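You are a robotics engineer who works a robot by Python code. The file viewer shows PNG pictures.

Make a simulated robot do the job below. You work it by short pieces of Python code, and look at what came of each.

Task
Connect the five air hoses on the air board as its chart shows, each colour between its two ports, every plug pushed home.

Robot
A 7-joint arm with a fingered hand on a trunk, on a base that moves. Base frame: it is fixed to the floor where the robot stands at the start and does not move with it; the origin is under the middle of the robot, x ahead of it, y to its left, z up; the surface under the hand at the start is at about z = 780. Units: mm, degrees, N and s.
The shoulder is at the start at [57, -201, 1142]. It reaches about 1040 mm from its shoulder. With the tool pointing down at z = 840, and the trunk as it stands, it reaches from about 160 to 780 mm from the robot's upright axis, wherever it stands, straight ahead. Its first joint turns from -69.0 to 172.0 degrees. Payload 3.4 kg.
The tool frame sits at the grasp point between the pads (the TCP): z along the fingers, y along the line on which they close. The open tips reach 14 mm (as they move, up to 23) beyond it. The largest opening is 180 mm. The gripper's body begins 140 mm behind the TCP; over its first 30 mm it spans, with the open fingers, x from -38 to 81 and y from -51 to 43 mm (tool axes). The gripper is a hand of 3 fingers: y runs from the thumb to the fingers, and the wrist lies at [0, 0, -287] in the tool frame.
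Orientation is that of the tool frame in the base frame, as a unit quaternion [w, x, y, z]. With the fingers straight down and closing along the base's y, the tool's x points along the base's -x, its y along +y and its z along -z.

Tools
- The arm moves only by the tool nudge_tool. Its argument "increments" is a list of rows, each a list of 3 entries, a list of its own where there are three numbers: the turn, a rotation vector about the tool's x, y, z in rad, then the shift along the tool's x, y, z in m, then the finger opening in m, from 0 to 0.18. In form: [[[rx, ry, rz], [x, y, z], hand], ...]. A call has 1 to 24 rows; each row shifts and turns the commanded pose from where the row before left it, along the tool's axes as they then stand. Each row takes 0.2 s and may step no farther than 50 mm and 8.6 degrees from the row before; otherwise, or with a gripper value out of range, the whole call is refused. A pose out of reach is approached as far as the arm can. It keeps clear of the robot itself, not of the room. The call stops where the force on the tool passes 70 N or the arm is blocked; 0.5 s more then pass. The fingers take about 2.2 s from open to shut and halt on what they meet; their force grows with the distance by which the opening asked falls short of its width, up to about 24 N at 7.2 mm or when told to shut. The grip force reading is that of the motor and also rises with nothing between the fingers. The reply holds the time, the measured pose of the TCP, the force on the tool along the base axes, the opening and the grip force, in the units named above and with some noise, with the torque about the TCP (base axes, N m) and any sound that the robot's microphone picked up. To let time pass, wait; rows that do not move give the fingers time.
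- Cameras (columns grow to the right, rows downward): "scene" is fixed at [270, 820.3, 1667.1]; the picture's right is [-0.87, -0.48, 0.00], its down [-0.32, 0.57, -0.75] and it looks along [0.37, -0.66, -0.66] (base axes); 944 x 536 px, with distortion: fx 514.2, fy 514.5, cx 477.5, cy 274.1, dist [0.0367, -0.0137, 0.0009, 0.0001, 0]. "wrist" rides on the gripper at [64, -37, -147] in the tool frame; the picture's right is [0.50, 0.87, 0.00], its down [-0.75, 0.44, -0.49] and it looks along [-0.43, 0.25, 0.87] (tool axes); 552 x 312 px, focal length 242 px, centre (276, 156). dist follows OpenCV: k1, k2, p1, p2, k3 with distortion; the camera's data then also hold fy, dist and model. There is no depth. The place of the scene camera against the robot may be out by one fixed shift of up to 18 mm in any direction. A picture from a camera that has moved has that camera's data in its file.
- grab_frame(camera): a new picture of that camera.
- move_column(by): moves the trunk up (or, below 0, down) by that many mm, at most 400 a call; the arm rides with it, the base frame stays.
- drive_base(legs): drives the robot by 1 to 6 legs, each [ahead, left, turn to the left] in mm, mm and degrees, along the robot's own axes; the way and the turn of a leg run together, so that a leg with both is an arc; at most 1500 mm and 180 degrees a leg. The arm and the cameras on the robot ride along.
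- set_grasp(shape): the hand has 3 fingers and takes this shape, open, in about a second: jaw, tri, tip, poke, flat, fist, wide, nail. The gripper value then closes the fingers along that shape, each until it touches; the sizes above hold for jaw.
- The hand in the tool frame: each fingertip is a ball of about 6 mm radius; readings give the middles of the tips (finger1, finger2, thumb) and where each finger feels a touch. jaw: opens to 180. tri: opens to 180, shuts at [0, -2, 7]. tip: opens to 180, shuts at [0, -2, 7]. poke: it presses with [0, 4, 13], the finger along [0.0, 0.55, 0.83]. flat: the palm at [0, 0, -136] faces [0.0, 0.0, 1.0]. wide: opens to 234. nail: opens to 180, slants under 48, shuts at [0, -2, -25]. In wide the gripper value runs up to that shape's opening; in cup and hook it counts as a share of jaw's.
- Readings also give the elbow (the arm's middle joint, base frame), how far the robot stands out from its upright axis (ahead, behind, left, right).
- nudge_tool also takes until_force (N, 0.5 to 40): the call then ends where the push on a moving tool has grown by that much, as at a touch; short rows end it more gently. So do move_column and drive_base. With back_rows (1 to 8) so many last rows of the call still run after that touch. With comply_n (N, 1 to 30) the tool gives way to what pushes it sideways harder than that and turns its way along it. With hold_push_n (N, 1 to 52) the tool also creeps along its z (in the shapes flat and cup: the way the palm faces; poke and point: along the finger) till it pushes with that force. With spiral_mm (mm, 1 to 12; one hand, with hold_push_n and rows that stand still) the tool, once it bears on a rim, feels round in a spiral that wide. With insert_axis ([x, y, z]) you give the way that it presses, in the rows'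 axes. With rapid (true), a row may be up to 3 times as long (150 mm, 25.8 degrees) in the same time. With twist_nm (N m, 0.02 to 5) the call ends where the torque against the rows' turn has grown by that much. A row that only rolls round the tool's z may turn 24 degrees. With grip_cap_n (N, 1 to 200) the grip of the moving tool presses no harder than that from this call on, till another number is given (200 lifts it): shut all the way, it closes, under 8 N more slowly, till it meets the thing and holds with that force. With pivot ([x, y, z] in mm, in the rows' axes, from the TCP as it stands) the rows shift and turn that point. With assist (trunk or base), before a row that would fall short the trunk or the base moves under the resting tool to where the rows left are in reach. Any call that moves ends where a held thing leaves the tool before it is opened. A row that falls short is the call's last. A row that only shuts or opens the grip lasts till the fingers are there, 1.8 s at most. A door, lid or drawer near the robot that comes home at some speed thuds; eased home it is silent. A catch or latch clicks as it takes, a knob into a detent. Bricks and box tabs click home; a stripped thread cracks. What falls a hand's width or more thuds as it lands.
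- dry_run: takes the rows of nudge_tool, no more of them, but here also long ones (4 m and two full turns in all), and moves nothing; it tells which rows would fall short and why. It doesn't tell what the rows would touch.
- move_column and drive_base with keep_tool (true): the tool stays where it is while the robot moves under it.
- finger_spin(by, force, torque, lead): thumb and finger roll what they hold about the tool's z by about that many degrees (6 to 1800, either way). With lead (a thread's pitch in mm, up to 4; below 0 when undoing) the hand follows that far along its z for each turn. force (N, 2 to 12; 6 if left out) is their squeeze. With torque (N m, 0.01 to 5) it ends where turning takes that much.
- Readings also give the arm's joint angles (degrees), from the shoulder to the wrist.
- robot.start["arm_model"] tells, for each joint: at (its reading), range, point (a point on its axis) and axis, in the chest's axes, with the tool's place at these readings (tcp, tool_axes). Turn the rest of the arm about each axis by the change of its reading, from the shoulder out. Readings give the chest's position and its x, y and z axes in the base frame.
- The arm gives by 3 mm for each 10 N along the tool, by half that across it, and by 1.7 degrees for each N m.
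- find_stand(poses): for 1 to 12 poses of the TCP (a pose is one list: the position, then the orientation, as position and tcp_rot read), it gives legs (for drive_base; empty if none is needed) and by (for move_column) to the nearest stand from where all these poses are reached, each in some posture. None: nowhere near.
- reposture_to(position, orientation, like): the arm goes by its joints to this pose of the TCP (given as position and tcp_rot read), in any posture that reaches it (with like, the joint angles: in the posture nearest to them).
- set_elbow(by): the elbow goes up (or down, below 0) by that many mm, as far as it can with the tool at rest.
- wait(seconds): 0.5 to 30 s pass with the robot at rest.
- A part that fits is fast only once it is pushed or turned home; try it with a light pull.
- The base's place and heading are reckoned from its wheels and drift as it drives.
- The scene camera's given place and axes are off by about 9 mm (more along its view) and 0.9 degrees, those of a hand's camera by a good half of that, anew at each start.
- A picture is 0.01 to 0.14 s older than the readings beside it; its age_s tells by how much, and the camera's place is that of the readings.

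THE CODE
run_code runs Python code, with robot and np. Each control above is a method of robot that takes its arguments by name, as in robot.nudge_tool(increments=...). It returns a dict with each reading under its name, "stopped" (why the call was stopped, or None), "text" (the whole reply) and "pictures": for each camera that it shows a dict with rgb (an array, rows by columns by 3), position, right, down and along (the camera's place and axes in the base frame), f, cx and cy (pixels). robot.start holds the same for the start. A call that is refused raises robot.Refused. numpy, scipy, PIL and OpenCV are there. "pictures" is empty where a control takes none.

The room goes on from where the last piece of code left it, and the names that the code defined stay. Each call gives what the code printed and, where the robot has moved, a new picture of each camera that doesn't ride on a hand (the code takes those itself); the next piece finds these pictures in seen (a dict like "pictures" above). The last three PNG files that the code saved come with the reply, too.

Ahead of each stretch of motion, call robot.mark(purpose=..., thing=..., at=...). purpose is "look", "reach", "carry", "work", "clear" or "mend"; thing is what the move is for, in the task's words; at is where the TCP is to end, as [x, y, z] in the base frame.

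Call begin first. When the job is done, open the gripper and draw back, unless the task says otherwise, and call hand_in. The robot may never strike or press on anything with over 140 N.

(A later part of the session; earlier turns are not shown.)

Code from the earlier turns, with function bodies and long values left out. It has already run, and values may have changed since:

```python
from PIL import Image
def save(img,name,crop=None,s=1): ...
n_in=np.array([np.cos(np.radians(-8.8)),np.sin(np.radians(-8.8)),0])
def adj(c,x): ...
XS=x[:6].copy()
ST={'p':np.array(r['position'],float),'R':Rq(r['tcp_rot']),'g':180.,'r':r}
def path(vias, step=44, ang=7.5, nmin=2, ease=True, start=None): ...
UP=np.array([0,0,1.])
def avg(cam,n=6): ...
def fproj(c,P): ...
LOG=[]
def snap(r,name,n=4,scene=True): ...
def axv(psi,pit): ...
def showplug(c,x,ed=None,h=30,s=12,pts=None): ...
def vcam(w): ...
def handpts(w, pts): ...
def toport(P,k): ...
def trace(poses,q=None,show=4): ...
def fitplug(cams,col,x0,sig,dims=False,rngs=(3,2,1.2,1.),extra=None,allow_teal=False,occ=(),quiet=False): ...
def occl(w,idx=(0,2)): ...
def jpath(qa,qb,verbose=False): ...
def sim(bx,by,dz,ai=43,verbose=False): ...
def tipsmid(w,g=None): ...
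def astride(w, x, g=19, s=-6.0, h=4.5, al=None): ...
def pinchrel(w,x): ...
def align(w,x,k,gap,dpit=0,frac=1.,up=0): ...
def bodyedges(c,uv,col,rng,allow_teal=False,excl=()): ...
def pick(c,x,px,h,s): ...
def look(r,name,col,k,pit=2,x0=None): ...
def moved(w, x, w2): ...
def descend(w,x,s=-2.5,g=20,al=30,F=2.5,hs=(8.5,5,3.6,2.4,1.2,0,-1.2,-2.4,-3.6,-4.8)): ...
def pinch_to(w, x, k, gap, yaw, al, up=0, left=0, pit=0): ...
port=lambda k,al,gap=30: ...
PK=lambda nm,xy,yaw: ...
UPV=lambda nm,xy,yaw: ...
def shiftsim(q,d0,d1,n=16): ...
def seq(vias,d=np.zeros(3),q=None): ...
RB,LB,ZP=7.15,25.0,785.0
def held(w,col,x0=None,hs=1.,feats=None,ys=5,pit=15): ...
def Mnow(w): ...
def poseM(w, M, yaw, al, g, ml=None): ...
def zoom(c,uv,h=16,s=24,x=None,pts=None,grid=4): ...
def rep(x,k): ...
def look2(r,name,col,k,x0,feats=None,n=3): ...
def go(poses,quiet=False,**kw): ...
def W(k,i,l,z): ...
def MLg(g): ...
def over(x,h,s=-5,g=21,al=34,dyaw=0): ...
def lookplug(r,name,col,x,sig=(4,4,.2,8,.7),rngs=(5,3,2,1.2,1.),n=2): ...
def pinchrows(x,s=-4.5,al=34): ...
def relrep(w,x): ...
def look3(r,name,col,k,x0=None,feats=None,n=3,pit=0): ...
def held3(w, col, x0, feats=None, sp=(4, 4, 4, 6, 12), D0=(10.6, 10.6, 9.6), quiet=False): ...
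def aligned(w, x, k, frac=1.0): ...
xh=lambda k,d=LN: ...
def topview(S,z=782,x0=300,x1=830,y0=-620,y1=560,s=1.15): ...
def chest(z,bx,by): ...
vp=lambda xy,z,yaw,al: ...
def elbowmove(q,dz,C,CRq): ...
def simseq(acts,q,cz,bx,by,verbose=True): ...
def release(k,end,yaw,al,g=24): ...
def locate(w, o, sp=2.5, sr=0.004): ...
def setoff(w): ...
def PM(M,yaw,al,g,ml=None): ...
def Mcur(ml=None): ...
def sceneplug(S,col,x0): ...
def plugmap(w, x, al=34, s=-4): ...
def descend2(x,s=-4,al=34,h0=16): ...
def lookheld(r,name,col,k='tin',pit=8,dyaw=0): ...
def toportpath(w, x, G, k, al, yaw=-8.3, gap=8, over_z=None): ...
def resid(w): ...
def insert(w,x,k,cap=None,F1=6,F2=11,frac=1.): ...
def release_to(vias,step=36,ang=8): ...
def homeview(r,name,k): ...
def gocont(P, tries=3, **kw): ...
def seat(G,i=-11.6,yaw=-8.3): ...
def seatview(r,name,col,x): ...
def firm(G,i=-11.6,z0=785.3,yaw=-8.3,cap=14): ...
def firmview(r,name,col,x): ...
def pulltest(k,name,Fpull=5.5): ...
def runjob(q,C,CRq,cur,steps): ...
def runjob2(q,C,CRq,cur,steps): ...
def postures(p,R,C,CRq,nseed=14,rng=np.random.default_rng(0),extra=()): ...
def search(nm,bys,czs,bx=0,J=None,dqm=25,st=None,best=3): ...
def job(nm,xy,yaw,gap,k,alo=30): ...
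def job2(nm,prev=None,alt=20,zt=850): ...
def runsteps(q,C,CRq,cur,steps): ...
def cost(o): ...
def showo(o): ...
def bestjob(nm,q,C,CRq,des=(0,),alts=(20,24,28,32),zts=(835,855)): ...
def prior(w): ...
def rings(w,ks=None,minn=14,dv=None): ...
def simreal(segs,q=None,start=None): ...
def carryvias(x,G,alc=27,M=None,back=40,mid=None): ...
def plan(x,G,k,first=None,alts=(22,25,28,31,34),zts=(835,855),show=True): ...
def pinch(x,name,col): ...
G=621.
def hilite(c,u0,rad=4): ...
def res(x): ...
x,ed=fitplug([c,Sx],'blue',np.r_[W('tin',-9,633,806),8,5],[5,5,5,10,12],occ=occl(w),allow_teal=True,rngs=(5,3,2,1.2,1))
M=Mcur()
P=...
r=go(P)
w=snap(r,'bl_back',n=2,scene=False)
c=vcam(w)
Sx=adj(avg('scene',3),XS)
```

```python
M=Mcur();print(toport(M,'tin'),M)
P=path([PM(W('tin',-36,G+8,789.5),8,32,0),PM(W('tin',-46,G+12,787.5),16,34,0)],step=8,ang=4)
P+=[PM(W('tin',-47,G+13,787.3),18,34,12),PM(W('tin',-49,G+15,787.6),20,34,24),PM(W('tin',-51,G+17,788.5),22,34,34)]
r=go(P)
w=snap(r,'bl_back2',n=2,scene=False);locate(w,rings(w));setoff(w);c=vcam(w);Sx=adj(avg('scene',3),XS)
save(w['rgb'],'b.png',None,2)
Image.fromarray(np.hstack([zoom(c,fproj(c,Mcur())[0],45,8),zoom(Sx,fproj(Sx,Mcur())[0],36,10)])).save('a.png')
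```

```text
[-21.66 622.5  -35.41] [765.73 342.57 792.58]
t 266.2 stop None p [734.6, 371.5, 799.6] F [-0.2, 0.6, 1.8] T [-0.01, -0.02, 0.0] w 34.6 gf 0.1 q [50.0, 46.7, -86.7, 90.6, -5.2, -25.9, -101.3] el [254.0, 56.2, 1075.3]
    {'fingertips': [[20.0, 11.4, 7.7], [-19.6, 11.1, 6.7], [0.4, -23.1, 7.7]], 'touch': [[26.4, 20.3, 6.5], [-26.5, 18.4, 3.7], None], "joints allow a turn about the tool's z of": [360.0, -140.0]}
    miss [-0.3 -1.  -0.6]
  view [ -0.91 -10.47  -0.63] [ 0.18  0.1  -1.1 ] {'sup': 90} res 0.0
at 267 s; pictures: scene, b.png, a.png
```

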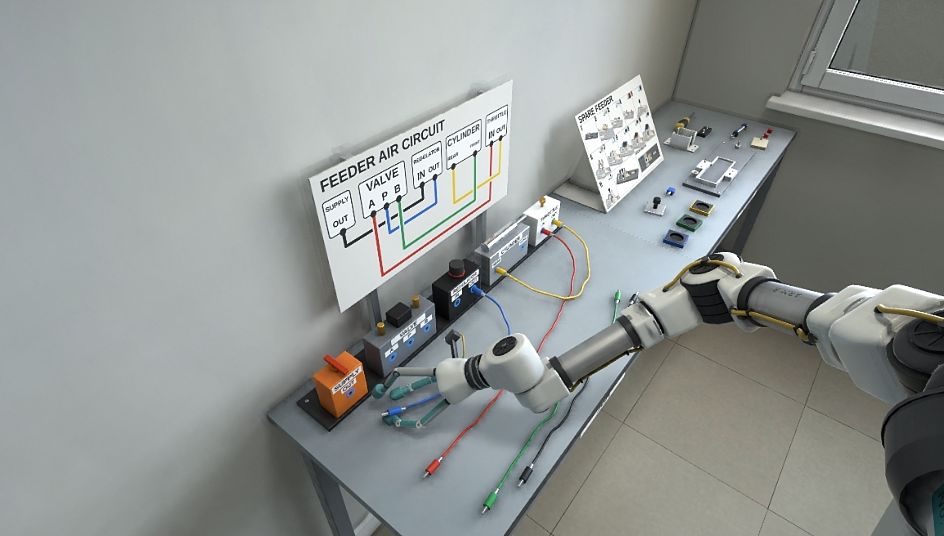

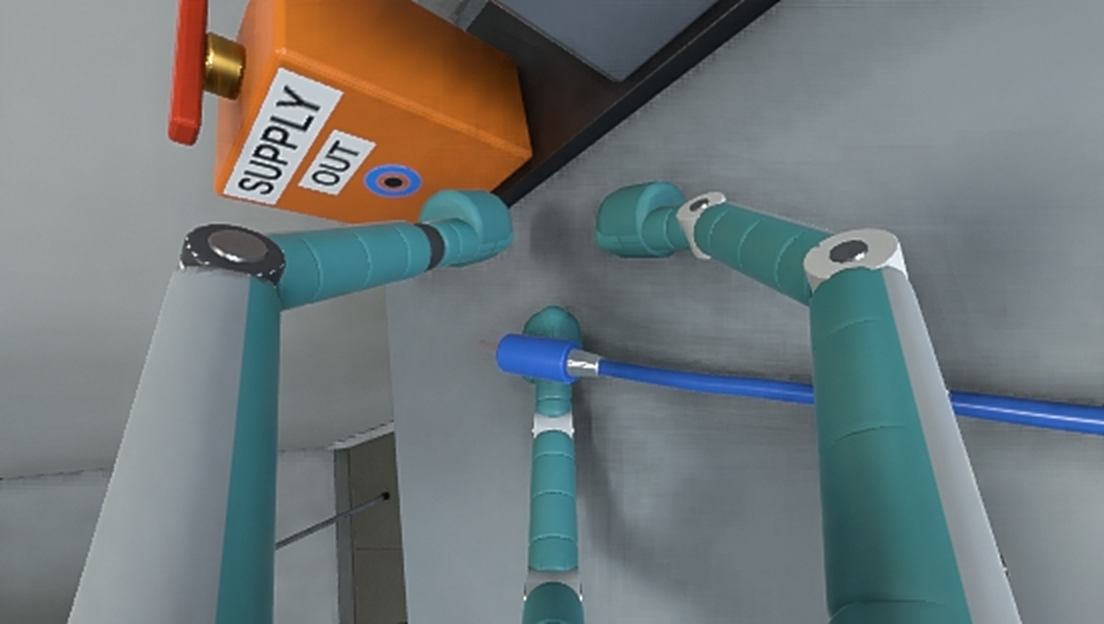

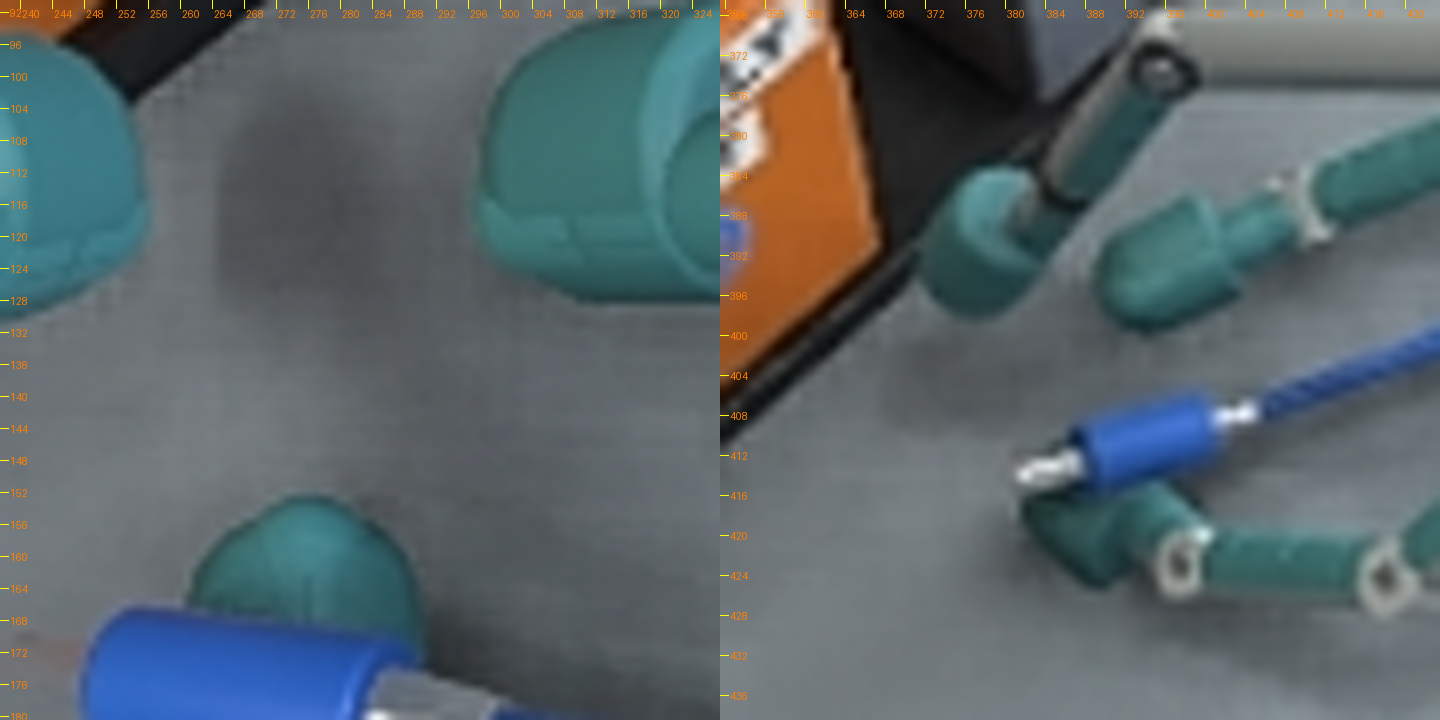

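```python
x,ed=fitplug([c,Sx],'blue',np.r_[722,375,803,55,8],[8,8,6,12,12],occ=(),allow_teal=True,rngs=(6,4,3,2,1.2,1));relrep(w,x);print(toport(x[:3],'tin'))
Image.fromarray(np.hstack([showplug(c,x,ed[0],35,10),showplug(Sx,x,ed[1],25,14)])).save('a.png')
print('in tool frame',w['R'].T@(x[:3]-handpts(w,[0,0,0])[0]),w['R'].T@axv(x[3],x[4]));print(handpts(w,ST['r']['fingertips']))
```

```text
blue fit [711.9  375.84 799.29  58.97  19.12] sd [0.19 0.4  0.4  0.37 2.27] n [111, 36] rms 0.48
  tips in plug frame [[-16.9, -44.5, -10.7], [5.5, -12.5, -17.5], [18.1, -40.5, 7.5]]
[-79.74 647.64 -28.7 ]
in tool frame [-23.31   7.68 -14.74] [-0.56 -0.7   0.45]
[[743.61 342.23 783.62]
 [728.24 378.73 784.52]
 [754.22 367.54 812.27]]
at 267 s; pictures: a.png
```

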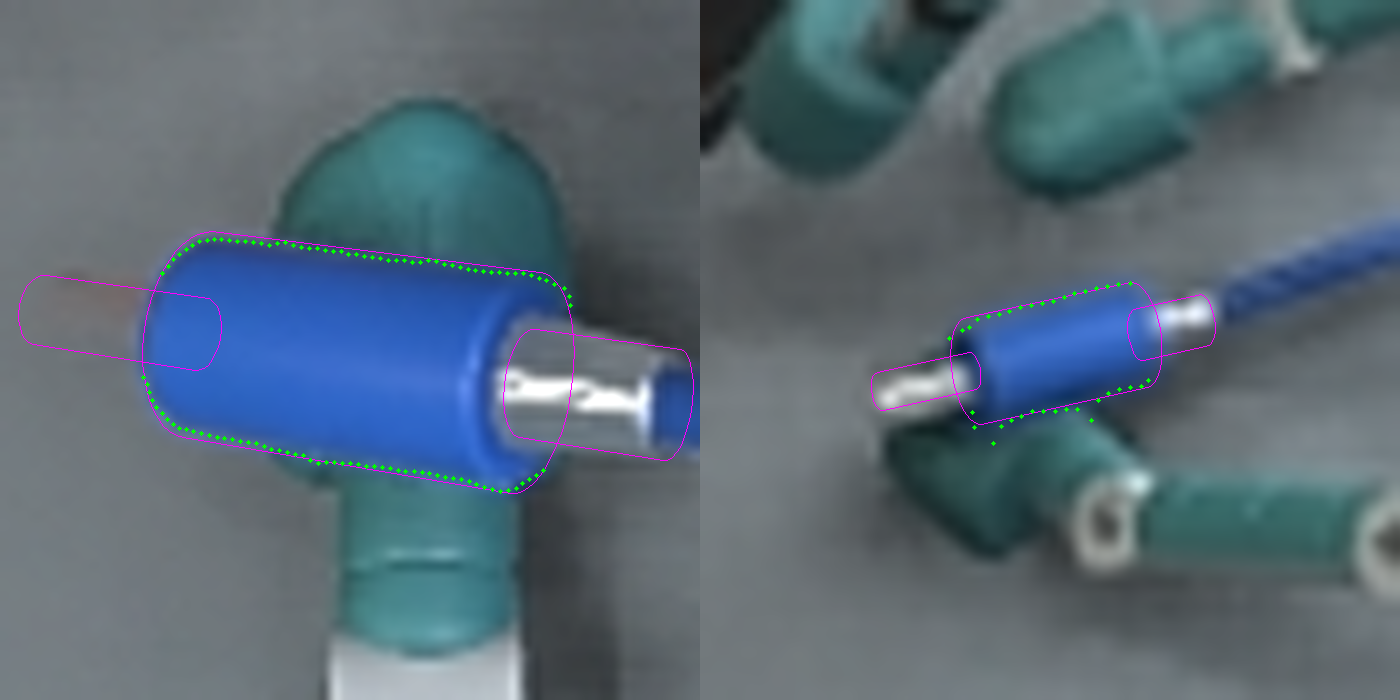

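```python
tipL=lambda g:np.array([-(20+(g-34.6)*.433),11.3+(g-34.6)*.252,7.])
T0=handpts(w,ST['r']['fingertips'])[1]
vias=[PM(np.r_[T0[:2]+np.array([-7,4]),786.5],24,42,40,tipL(40)),PM(np.r_[T0[:2]+np.array([-20,11]),787.5],28,55,50,tipL(50))]
P=path(vias,step=10,ang=4.5)
showo(simreal([('tip',P),('hover',path([over(np.r_[712,376,785,59,0],24,-4)],start=P[-1]))]))
r=go(P)
w=snap(r,'bl_back3',n=2,scene=False);locate(w,rings(w));setoff(w);c=vcam(w);Sx=adj(avg('scene',3),XS)
save(w['rgb'],'b.png',None,2)
Image.fromarray(np.hstack([zoom(c,fproj(c,Mcur())[0],60,6),zoom(Sx,fproj(Sx,Mcur())[0],36,10)])).save('a.png')
```

```text
tip      80   42 -113   94   45  -32 -127 |  334   75 1192 sv 0.25 e 0 z 1087..1193 dq 9
   hover    90   42 -141   84   50   22 -148 |  336   68 1232 sv 0.13 e 0 z 1192..1234 dq 12
t 268.6 stop None p [727.1, 380.5, 804.9] F [-0.8, 0.7, -0.1] T [0.02, 0.01, 0.0] w 50.8 gf 0.1 q [80.9, 42.2, -114.4, 94.7, 45.8, -32.5, -127.3] el [333.5, 76.2, 1195.9]
    {'fingertips': [[27.3, 14.8, 7.2], [-28.9, 17.5, 6.6], [-0.2, -31.7, 7.3]], "joints allow a turn about the tool's z of": [360.0, -80.0]}
    miss [ 0.4 -1.2  0.1]
  view [ -0.1  -11.84  -1.  ] [ 0.17  0.1  -1.11] {'sup': 100} res 0.0
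at 269 s; pictures: scene, b.png, a.png
```

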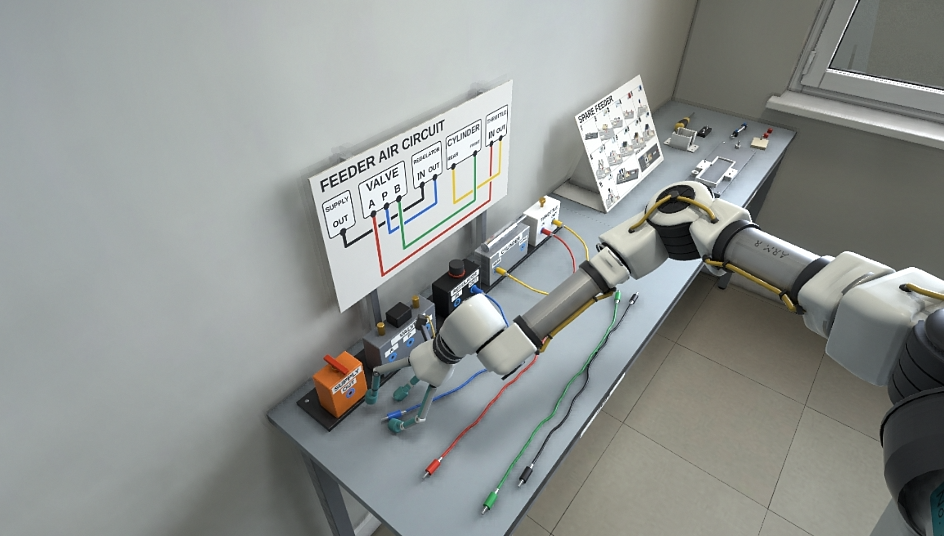

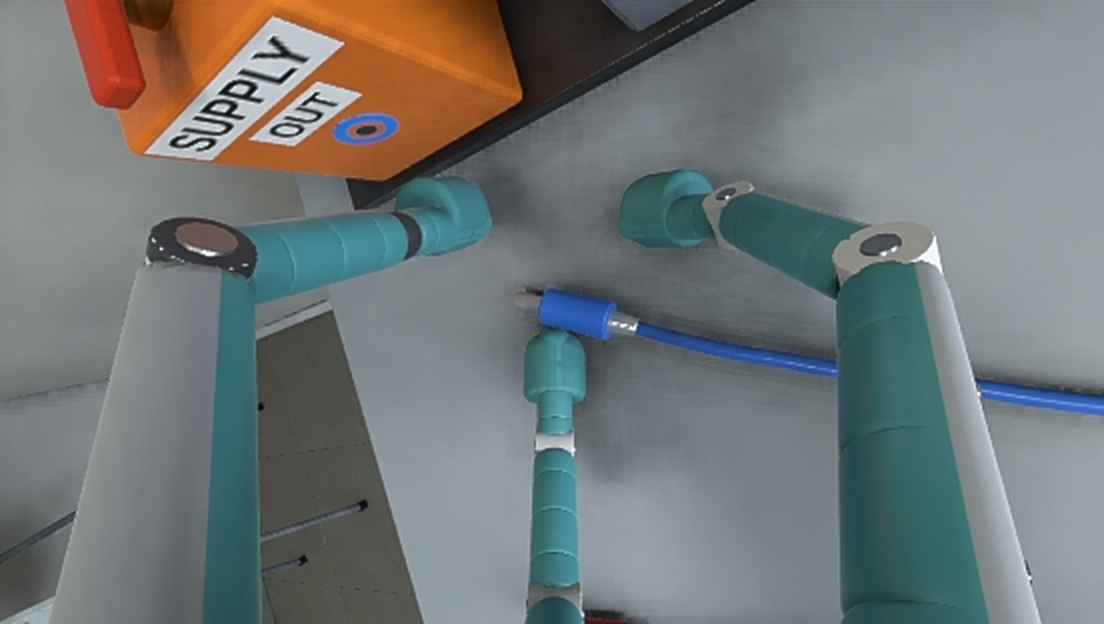

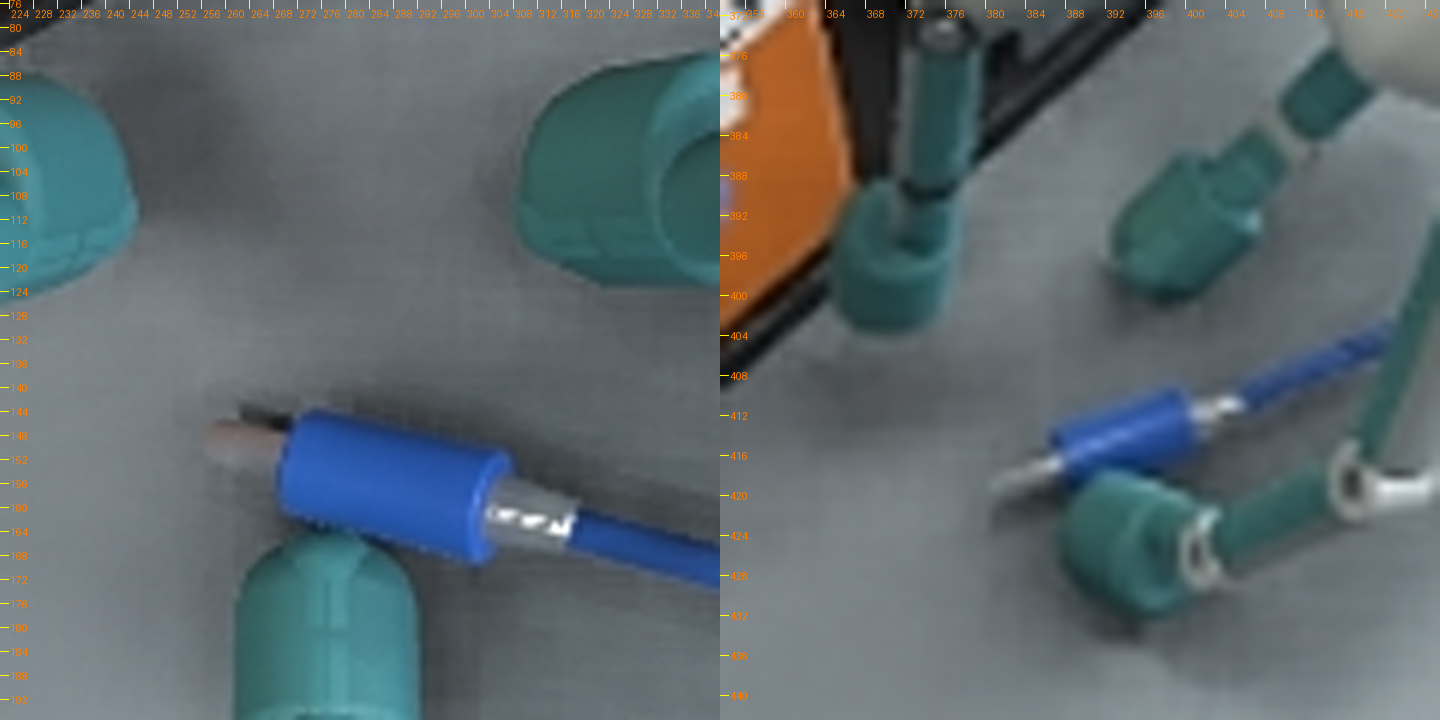

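```python
x,ed=fitplug([c],'blue',np.r_[714,373,ZP,59,0],[8,8,.2,10,.7],occ=occl(w),allow_teal=True,rngs=(6,4,3,2,1.2,1))
Image.fromarray(showplug(c,x,ed[0],35,10)).save('a.png')
S_=-5
def carryvias(x,G,alc=27,M=None,back=40,yend=-8.3,iend=-12.3,lead=None):
    a=axv(x[3],0);M=x[:3]+a*S_ if M is None else M;E=W('tin',-back,G,802);D=np.linalg.norm((E-M)[:2])
    c1=M+a*(min(.22*D,35) if lead is None else lead);c2=E-n_in*min(.25*D,45)
    bz=lambda t:((1-t)**3*M+3*t*(1-t)**2*c1+3*t*t*(1-t)*c2+t**3*E)[:2]
    yw=lambda t:x[3]+(yend-x[3])*t
    return [PM(np.r_[(M+a*2)[:2],795],x[3],31,11),PM(np.r_[bz(.25),802],yw(.2),alc,11),PM(np.r_[bz(.6),802],yw(.6),alc,11),PM(E,yw(.96),max(alc,27),11),PM(W('tin',iend,G,801),yend,29,11)]
M=Mcur();best=[]
for a1 in (24,28,32):
  for y1 in (22,30):
    vias=[PM(M+UP*16+np.array([-4,2,0]),28,50,48),PM(np.r_[M[:2]+np.array([-12,-2]),826],y1,a1+3,30),PM(np.r_[x[:2]-axv(x[3],0)[:2]*10,822],45,a1,21),over(x,22,S_)]
    P=path(vias,step=25,ang=6.5);P2=path([over(x,-1,S_)],start=P[-1]);P3=path(carryvias(x,622),start=P2[-1],step=24,ang=6)
    o=simreal([('go',P),('pick',P2),('carry',P3)]);best.append((cost(o),a1,y1,o,P))
best.sort(key=lambda a:a[0]);print([(round(b[0]),b[1],b[2]) for b in best]);showo(best[0][3]);P=best[0][4];print(len(P))
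```

```text
blue fit [713.82 377.06 785.5   55.56   0.47] sd [0.12 0.42 0.64 0.42 0.9 ] n [100] rms 0.79
[(25, 24, 22), (26, 24, 30), (28, 28, 22), (28, 28, 30), (29, 32, 30), (30, 32, 22)]
   go       55   48  -84   70  -36   26  -85 |  266   42 1103 sv 0.18 e 0 z 1054..1189 dq 15
   pick     52   46  -83   68  -35   26  -89 |  265   51 1088 sv 0.28 e 0 z 1089..1096 dq 2
   carry    46   33  -81   85  -14  -58  -84 |  280  124 1028 sv 0.17 e 0 z 1025..1082 dq 9
12
at 269 s; pictures: a.png
```

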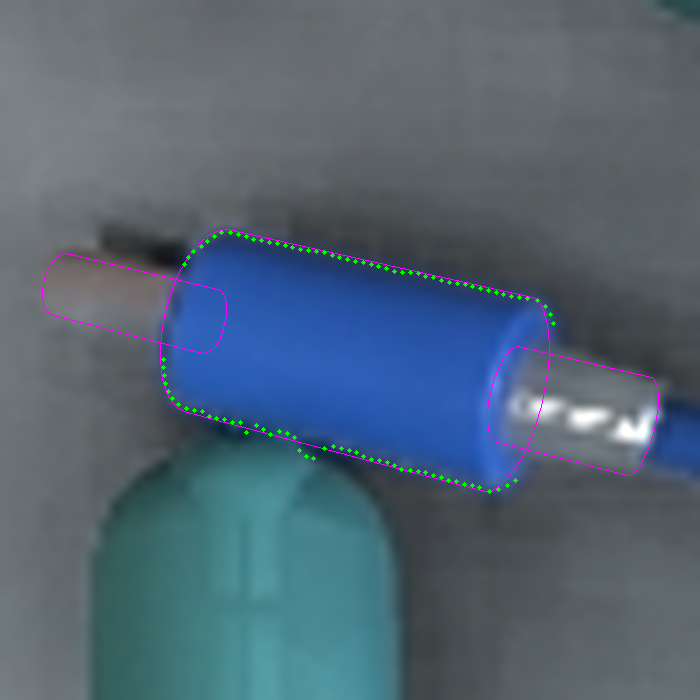

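```python
robot.mark(purpose='mend',thing='pinch the blue plug anew',at=list(map(float,over(x,-1,S_)[0])))
r=go(P)
w,x=lookplug(r,'bl_h2','blue',x,sig=(6,6,.2,8,.7),rngs=(7,5,3,2,1.2,1))
```

```text
t 271.8 stop None p [709.8, 383.2, 822.6] F [0.4, 0.3, 0.2] T [-0.01, -0.01, 0.0] w 21.0 gf 0.1 q [56.8, 48.7, -86.9, 71.2, -34.9, 25.7, -86.9] el [267.4, 46.3, 1109.5]
    {'fingertips': [[15.1, 8.8, 7.1], [-15.3, 9.5, 7.0], [-0.2, -17.4, 6.6]], "joints allow a turn about the tool's z of": [330.0, -100.0]}
    miss [1.3 0.4 1. ]
  view [ -0.85 -11.18  -0.37] [ 0.19  0.09 -1.1 ] {'sup': 90} res 0.0
blue fit [711.85 377.68 785.36  56.76   0.88] sd [0.17 0.49 0.54 0.79 1.31] n [68] rms 0.88
  tips rel [-3.29 -1.09 22.41]
at 272 s; pictures: scene, a.png
```

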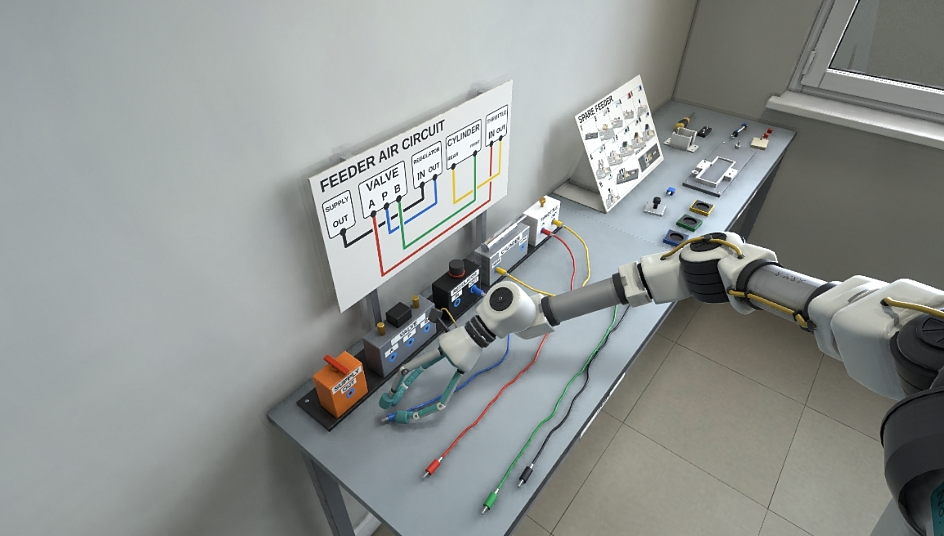

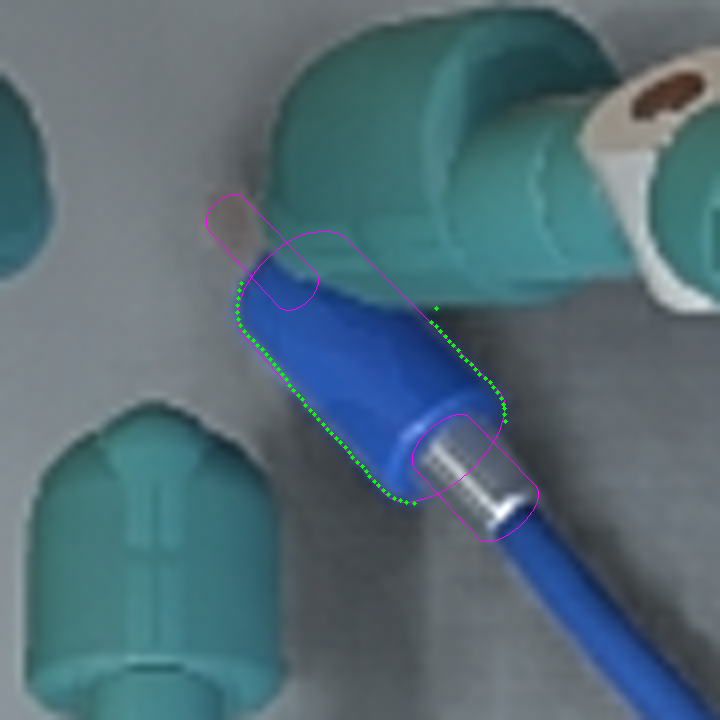

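```python
def pinch(x,name,col,s=None):
    s=S_ if s is None else s
    r=go([over(x,-.9,s,19),over(x,-1.3,s,15),over(x,-1.9,s,11)],grip_cap_n=2.5)
    w=snap(r,name,n=2,scene=False);locate(w,rings(w));c=vcam(w)
    x2,ed=fitplug([c],col,np.r_[x[:2],ZP+.5,x[3],0],[3,3,1,5,4],occ=occl(w),allow_teal=True);relrep(w,x2)
    Image.fromarray(showplug(c,x2,ed[0],45,8)).save('b.png');return r,w,x2
def downpinch(x,name,col):
    x=x.copy();x[2]=785.1;x[4]=0
    r=go(descend2(x,s=S_,al=34));w,x1=lookplug(r,name+'_d',col,x)
    a=axv(x1[3],0);t=np.array([a,np.cross(UP,a),UP])@(handpts(w,MLg(ST['g']))[0]-x1[:3])
    x1[2]=785.2;x1[4]=0
    if r['stopped'] or abs(t[1])>2.5 or abs(t[2])>2.2 or abs(x1[3]-x[3])>5 or np.linalg.norm(r['contact_force'])>5: print('CHECK');return r,w,x1,False
    x1[3]=(x1[3]+x[3])/2
    r,w,x2=pinch(x1,name+'_p',col);return r,w,x1,True
x[3]=56.2
r,w,x,ok=downpinch(x,'bl2','blue')
```

```text
t 273.3 stop None p [706.3, 382.0, 798.0] F [-0.4, -0.5, 1.5] T [0.0, 0.02, 0.02] w 21.0 gf 0.2 q [53.8, 47.0, -84.8, 68.1, -33.6, 27.0, -90.8] el [265.0, 54.5, 1092.0]
    {'fingertips': [[15.1, 8.8, 7.1], [-15.2, 8.6, 6.0], [-0.2, -17.4, 6.6]], 'touch': [[22.8, 17.4, 7.1], [-21.8, 17.2, 6.7], None], "joints allow a turn about the tool's z of": [330.0, -90.0]}
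    miss [-0.3  0.  -0.3]
  no ports in view
blue fit [712.83 375.38 787.19  55.95   1.11] sd [0.12 0.79 0.78 0.72 1.36] n [95] rms 1.7
  tips rel [-4.5   0.47 -1.83]
t 274.2 stop None p [705.5, 380.1, 793.9] F [0.5, 0.4, 1.5] T [0.01, -0.02, -0.02] w 16.4 gf 2.7 q [53.3, 46.8, -84.4, 67.6, -33.4, 27.3, -91.4] el [263.0, 53.1, 1093.2]
    {'fingertips': [[12.0, 5.3, 6.1], [-12.4, 5.3, 6.7], [-0.5, -12.2, 5.8]], 'touch': [[9.9, 7.2, 6.6], [-10.9, 7.8, 6.2], None], "joints allow a turn about the tool's z of": [330.0, -90.0]}
    miss [-0.5 -0.  -0.2]
  no ports in view
blue fit [712.62 375.39 785.54  55.73  -0.19] sd [0.11 0.82 0.77 0.98 1.73] n [55] rms 0.32
  tips in plug frame [[-4.1, -11.3, -2.0], [-3.9, 13.1, -2.4], [5.2, 1.3, 12.7]]
at 275 s; pictures: scene, a.png, b.png
```

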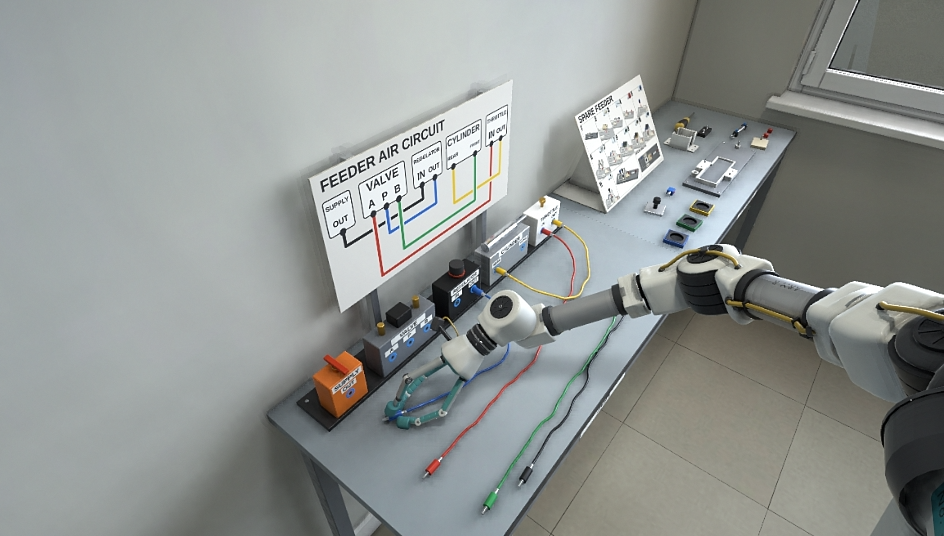

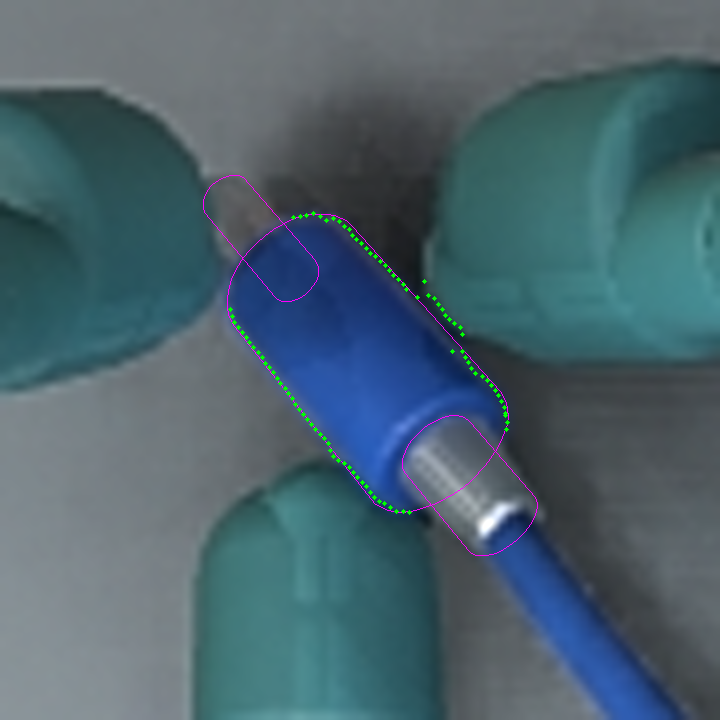

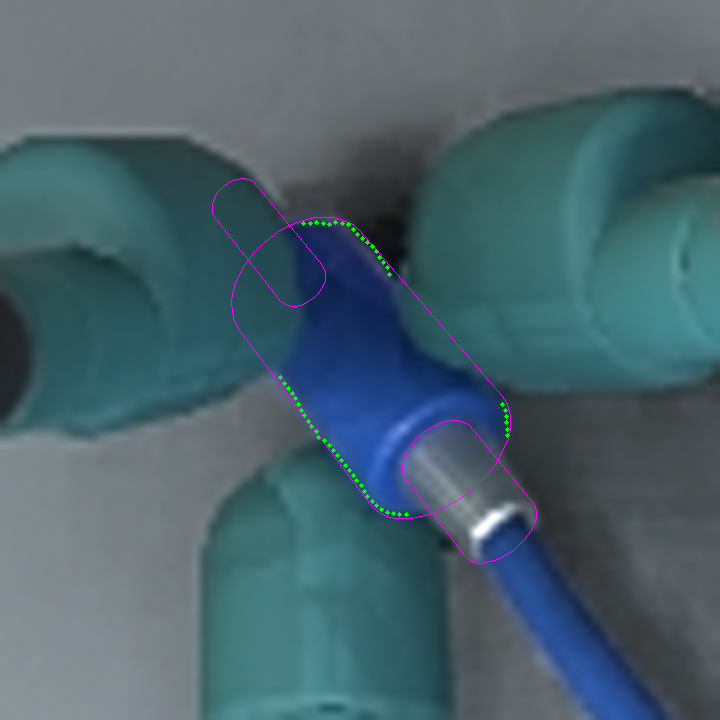

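```python
G=621.5;M=Mcur();print(toport(M,'tin'))
vias=[PM(np.r_[M[:2],795],x[3],31,11),PM(W('tin',-98,650,802),40,27,11),PM(W('tin',-116,645,802),18,27,11),PM(W('tin',-92,632,802),3,27,11),PM(W('tin',-42,G+.5,802),-3.5,27,11),PM(W('tin',-12.8,G,801),-4.5,29,11)]
P=path(vias,step=22,ang=5.5);showo(simreal([('carry',P)]));print(len(P))
robot.mark(purpose='carry',thing='the blue plug to port P',at=list(map(float,P[-1][0])))
r=gocont(P)
w,x=lookheld(r,'bl_g2','blue',dyaw=4)
```

```text
[-80.98 642.65 -44.4 ]
   carry    43   34  -77   85  -15  -53  -88 |  267  116 1022 sv 0.17 e 0 z 1017..1084 dq 9
16
t 279.1 stop None p [766.6, 351.1, 811.4] F [-0.3, -0.3, -0.3] T [0.02, 0.01, 0.0] w 16.5 gf 2.8 q [43.1, 35.0, -76.9, 86.1, -15.8, -53.0, -88.7] el [266.6, 116.9, 1022.0]
    {'fingertips': [[12.0, 5.3, 6.1], [-11.8, 5.8, 6.9], [-0.5, -12.2, 5.8]], 'touch': [[6.3, 6.5, 6.1], [-8.1, 4.8, 6.3], None], "joints allow a turn about the tool's z of": [350.0, -130.0]}
    miss [-2.4 -1.8  0.1]
  view [ -1.09 -11.16  -0.51] [ 0.17  0.11 -1.1 ] {'sup': 91, 'A': 141} res 0.0
blue fit [775.7  338.36 803.95  -0.02  29.57] sd [0.99 0.45 0.98 2.67 6.91] n [56] rms 0.98
  pinch at [-4.75  0.61 -1.35] yaw off 3.2
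  pinch [-14.52 619.93 -27.74] plug [-11.18 619.78 -24.04]
at 279 s; pictures: scene, a.png, b.png
```

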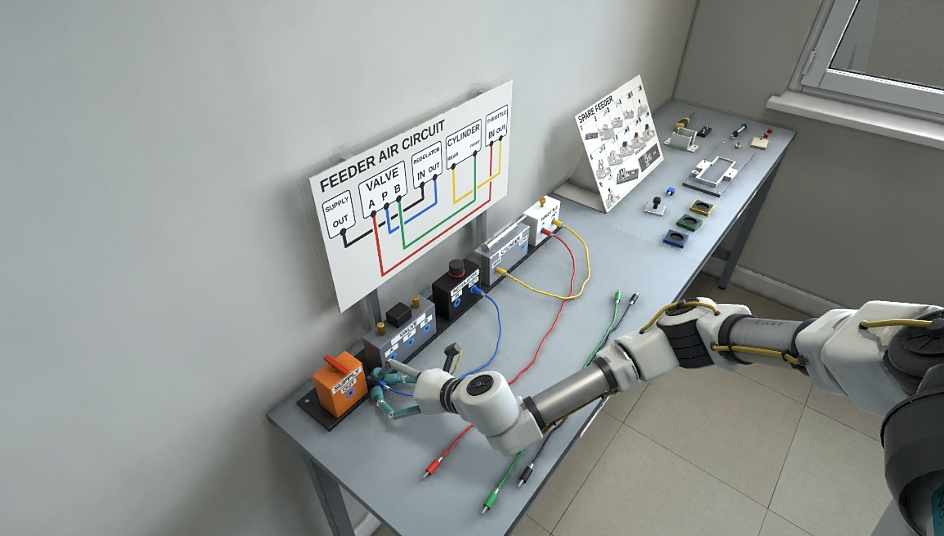

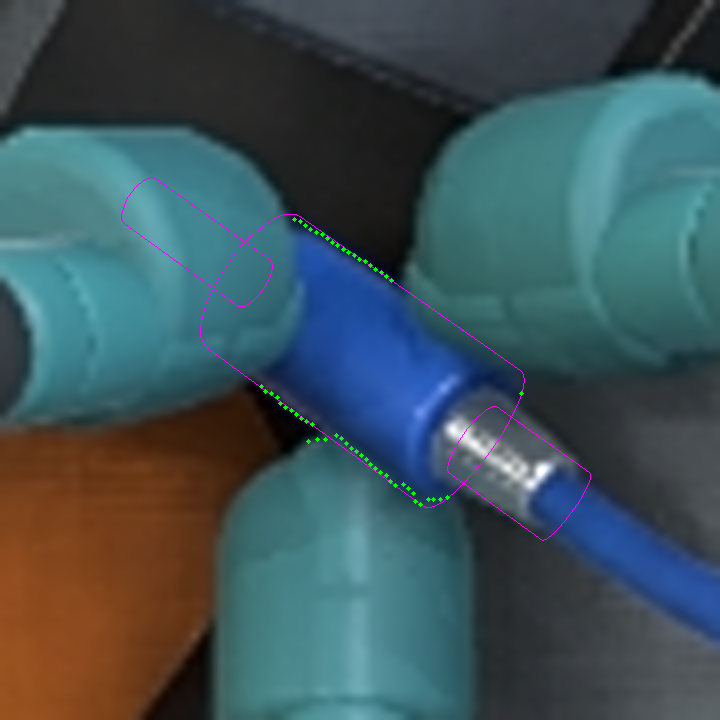

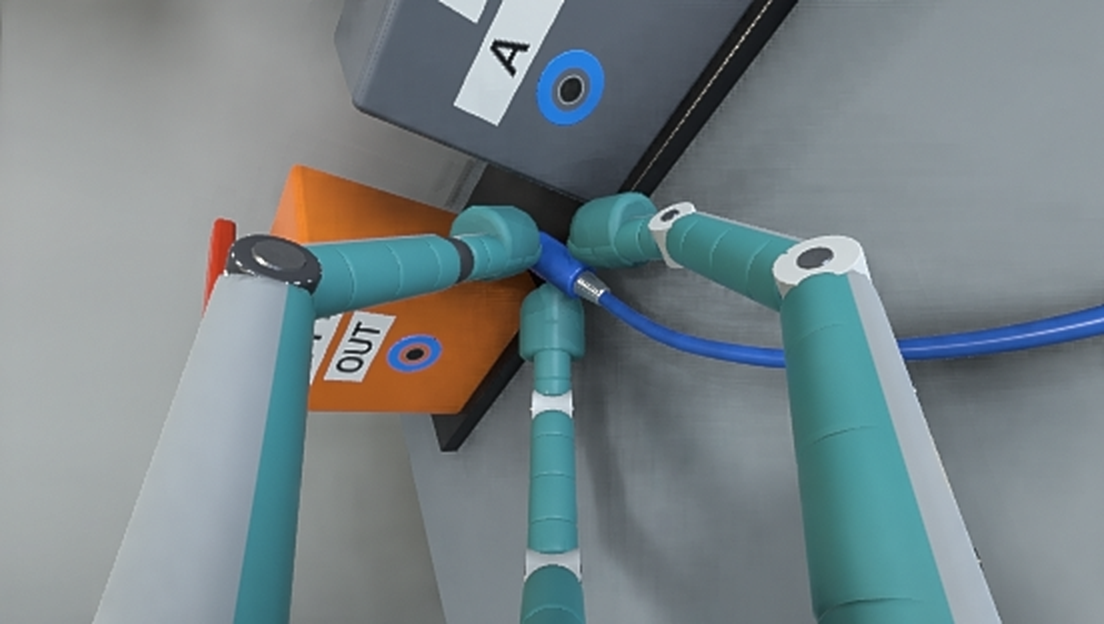

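```python
Sx=adj(avg('scene',5),XS);c=vcam(w)
Image.fromarray(np.hstack([showplug(Sx,x,None,25,14),zoom(Sx,fproj(Sx,x[:3])[0],25,14)])).save('a.png')
def tipdbg(w):
    T=handpts(w,w['r']['fingertips']);return [toport(p,'tin').round(1) for p in T]
print(tipdbg(w))
Image.fromarray(zoom(c,fproj(c,x[:3])[0]+[4,6],25,16)).save('b.png')
```

```text
[array([-14.2, 607.9, -27. ]), array([-15.5, 631.7, -27.8]), array([ -7. , 621. , -11.5])]
at 279 s; pictures: a.png, b.png
```

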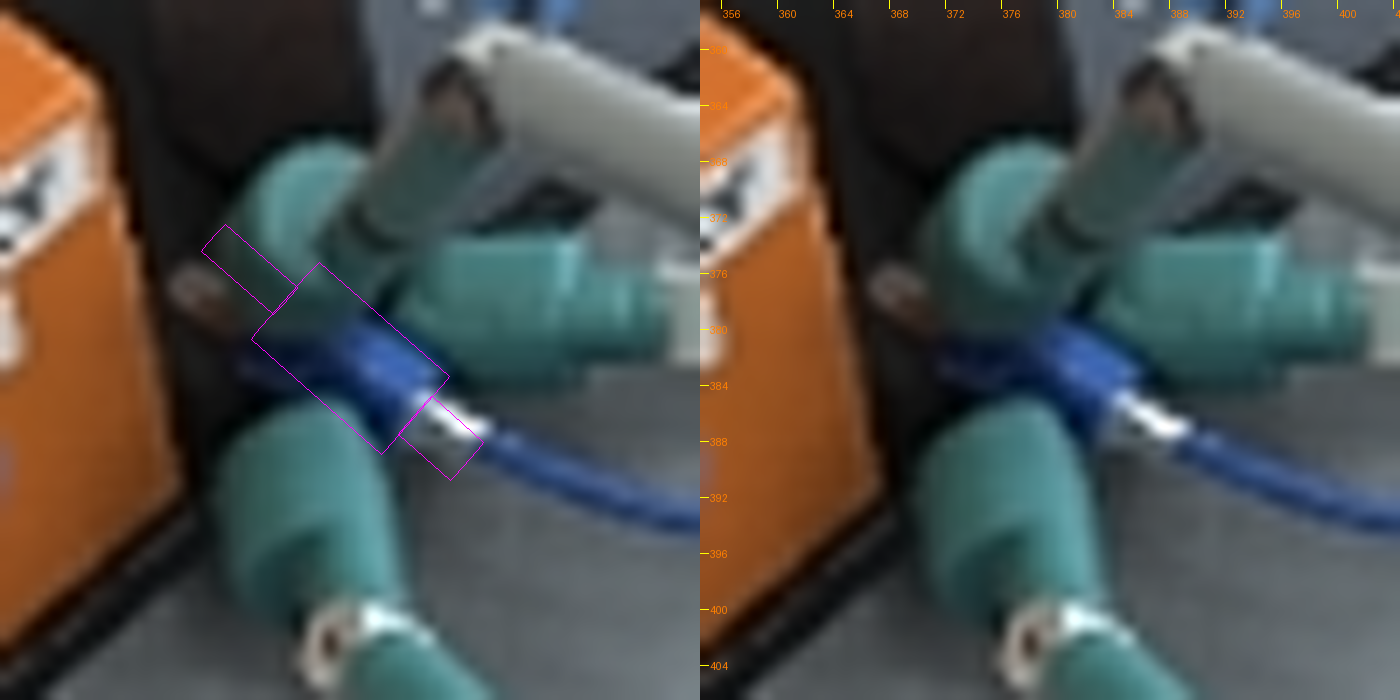

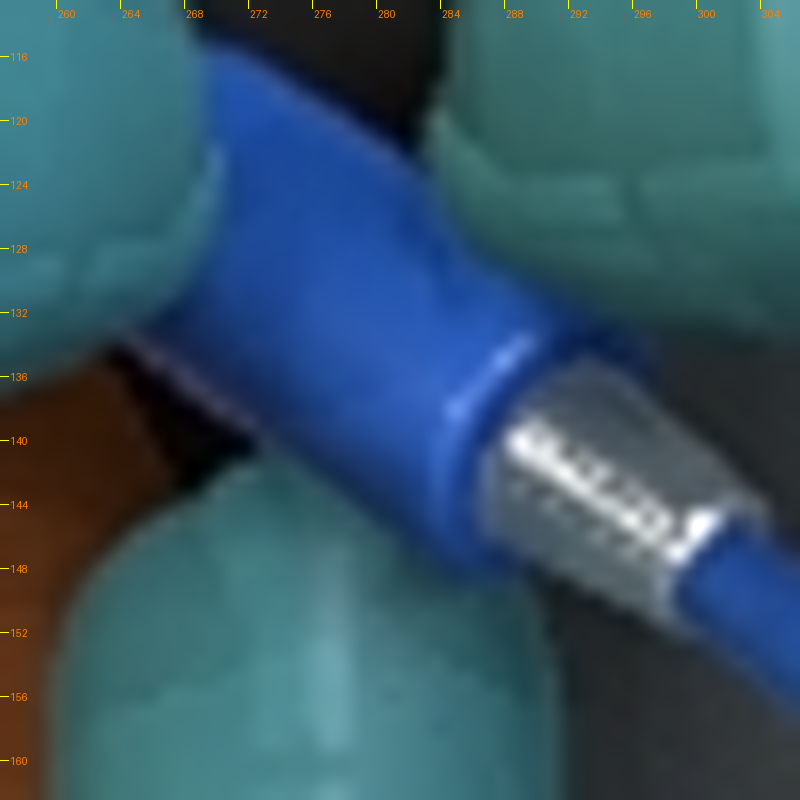

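```python
x,ed=held(w,'blue',x0=np.r_[x[:3],4,18],feats=[(Sx,26.3,np.array([367.2,376.]),.4),(Sx,-22.5,np.array([389.4,387.7]),.5)],ys=10)
print(toport(x[:3],'tin'))
Image.fromarray(np.hstack([showplug(c,x,ed[0],35,10),showplug(Sx,x,None,25,14)])).save('a.png')
```

```text
blue fit [775.34 338.23 803.98   4.6   15.59] sd [0.74 0.32 0.7  0.69 2.12] n [56] rms 1.12
  pinch at [-3.87  0.98 -2.59] yaw off 7.9
[-11.52 619.6  -24.01]
at 279 s; pictures: a.png
```

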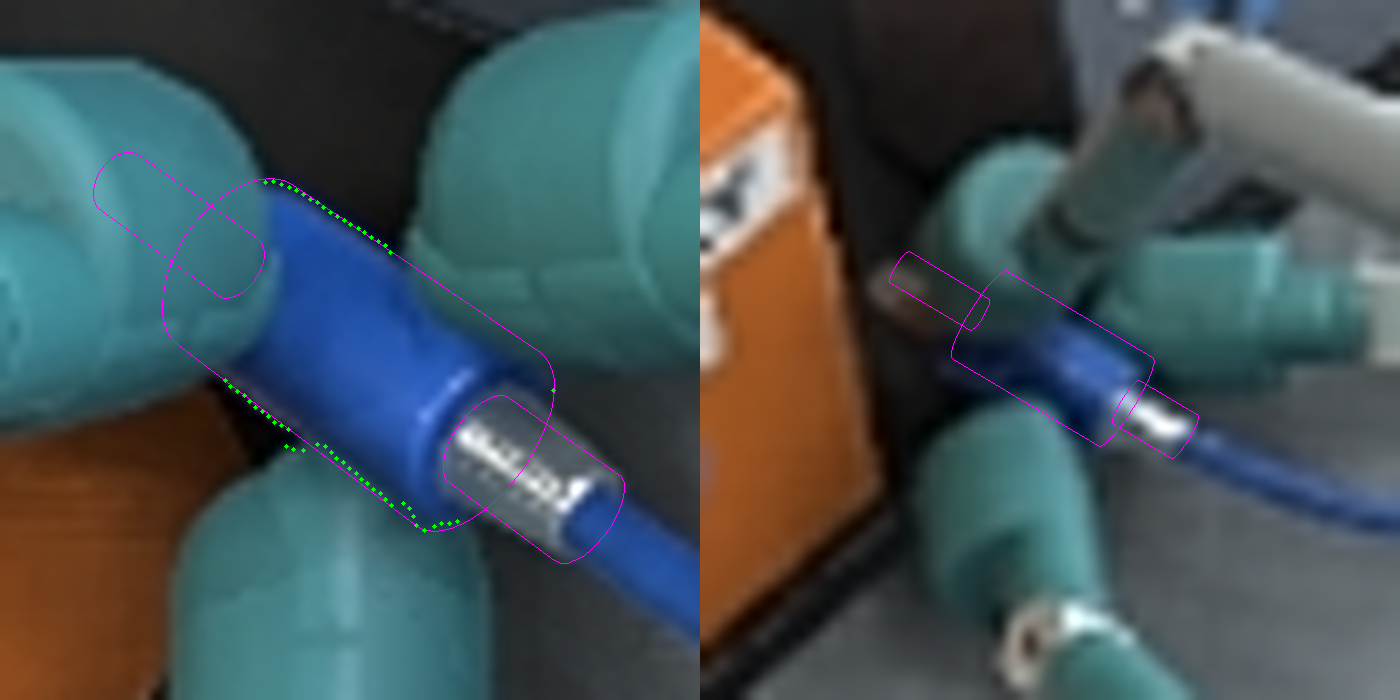

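```python
def seat(G,i=-12.6,yaw=-8.3,zend=788.):
    robot.mark(purpose='work',thing='seat the plug in the fingers on the plate edge',at=list(map(float,PM(W('tin',i,G,zend),yaw,31,11)[0])))
    return gocont([PM(W('tin',i,G,z),yaw,al,11) for z,al in ((797,30),(793.5,31),(790.3,31),(zend,31))])
G=620.
r=seat(G,i=-13.2,yaw=-3.5)
w=snap(r,'bl_s2',n=2,scene=False);locate(w,rings(w));c=vcam(w);Sx=adj(avg('scene',4),XS);print(tipdbg(w))
x,ed=fitplug([c],'blue',np.r_[W('tin',-9.5,G,795.8),5,3],[3,3,.2,4,4],occ=occl(w),allow_teal=True);relrep(w,x)
Image.fromarray(np.hstack([showplug(c,x,ed[0],35,10),showplug(Sx,x,None,25,14)])).save('a.png')
```

```text
t 280.6 stop None p [770.7, 352.0, 801.0] F [-1.4, 0.4, 2.7] T [0.01, -0.03, 0.0] w 17.4 gf 2.9 q [43.8, 34.9, -77.4, 85.1, -12.9, -51.4, -90.6] el [266.4, 117.2, 1022.9]
    {'fingertips': [[12.0, 5.3, 6.1], [-12.1, 4.3, 5.7], [-0.1, -13.4, 6.2]], 'touch': [[7.2, 5.0, 6.6], [-7.0, 3.9, 6.3], [-1.3, -9.8, 10.3]], "joints allow a turn about the tool's z of": [360.0, -130.0]}
    miss [ 0.1 -0.8  1.8]
  view [ -1.09 -11.02  -1.74] [ 0.12  0.13 -1.07] {'sup': 96, 'A': 152} res 0.0
[array([-12.1, 608.9, -36.8]), array([-14.1, 632.9, -35.8]), array([ -3.6, 621.8, -20.8])]
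blue fit [777.49 338.94 795.98   5.43  16.49] sd [0.58 0.21 0.31 2.06 6.97] n [56] rms 1.27
  tips in plug frame [[-6.5, -10.8, -3.1], [-2.6, 13.0, -3.1], [9.0, -0.2, 9.0]]
at 281 s; pictures: scene, a.png
```

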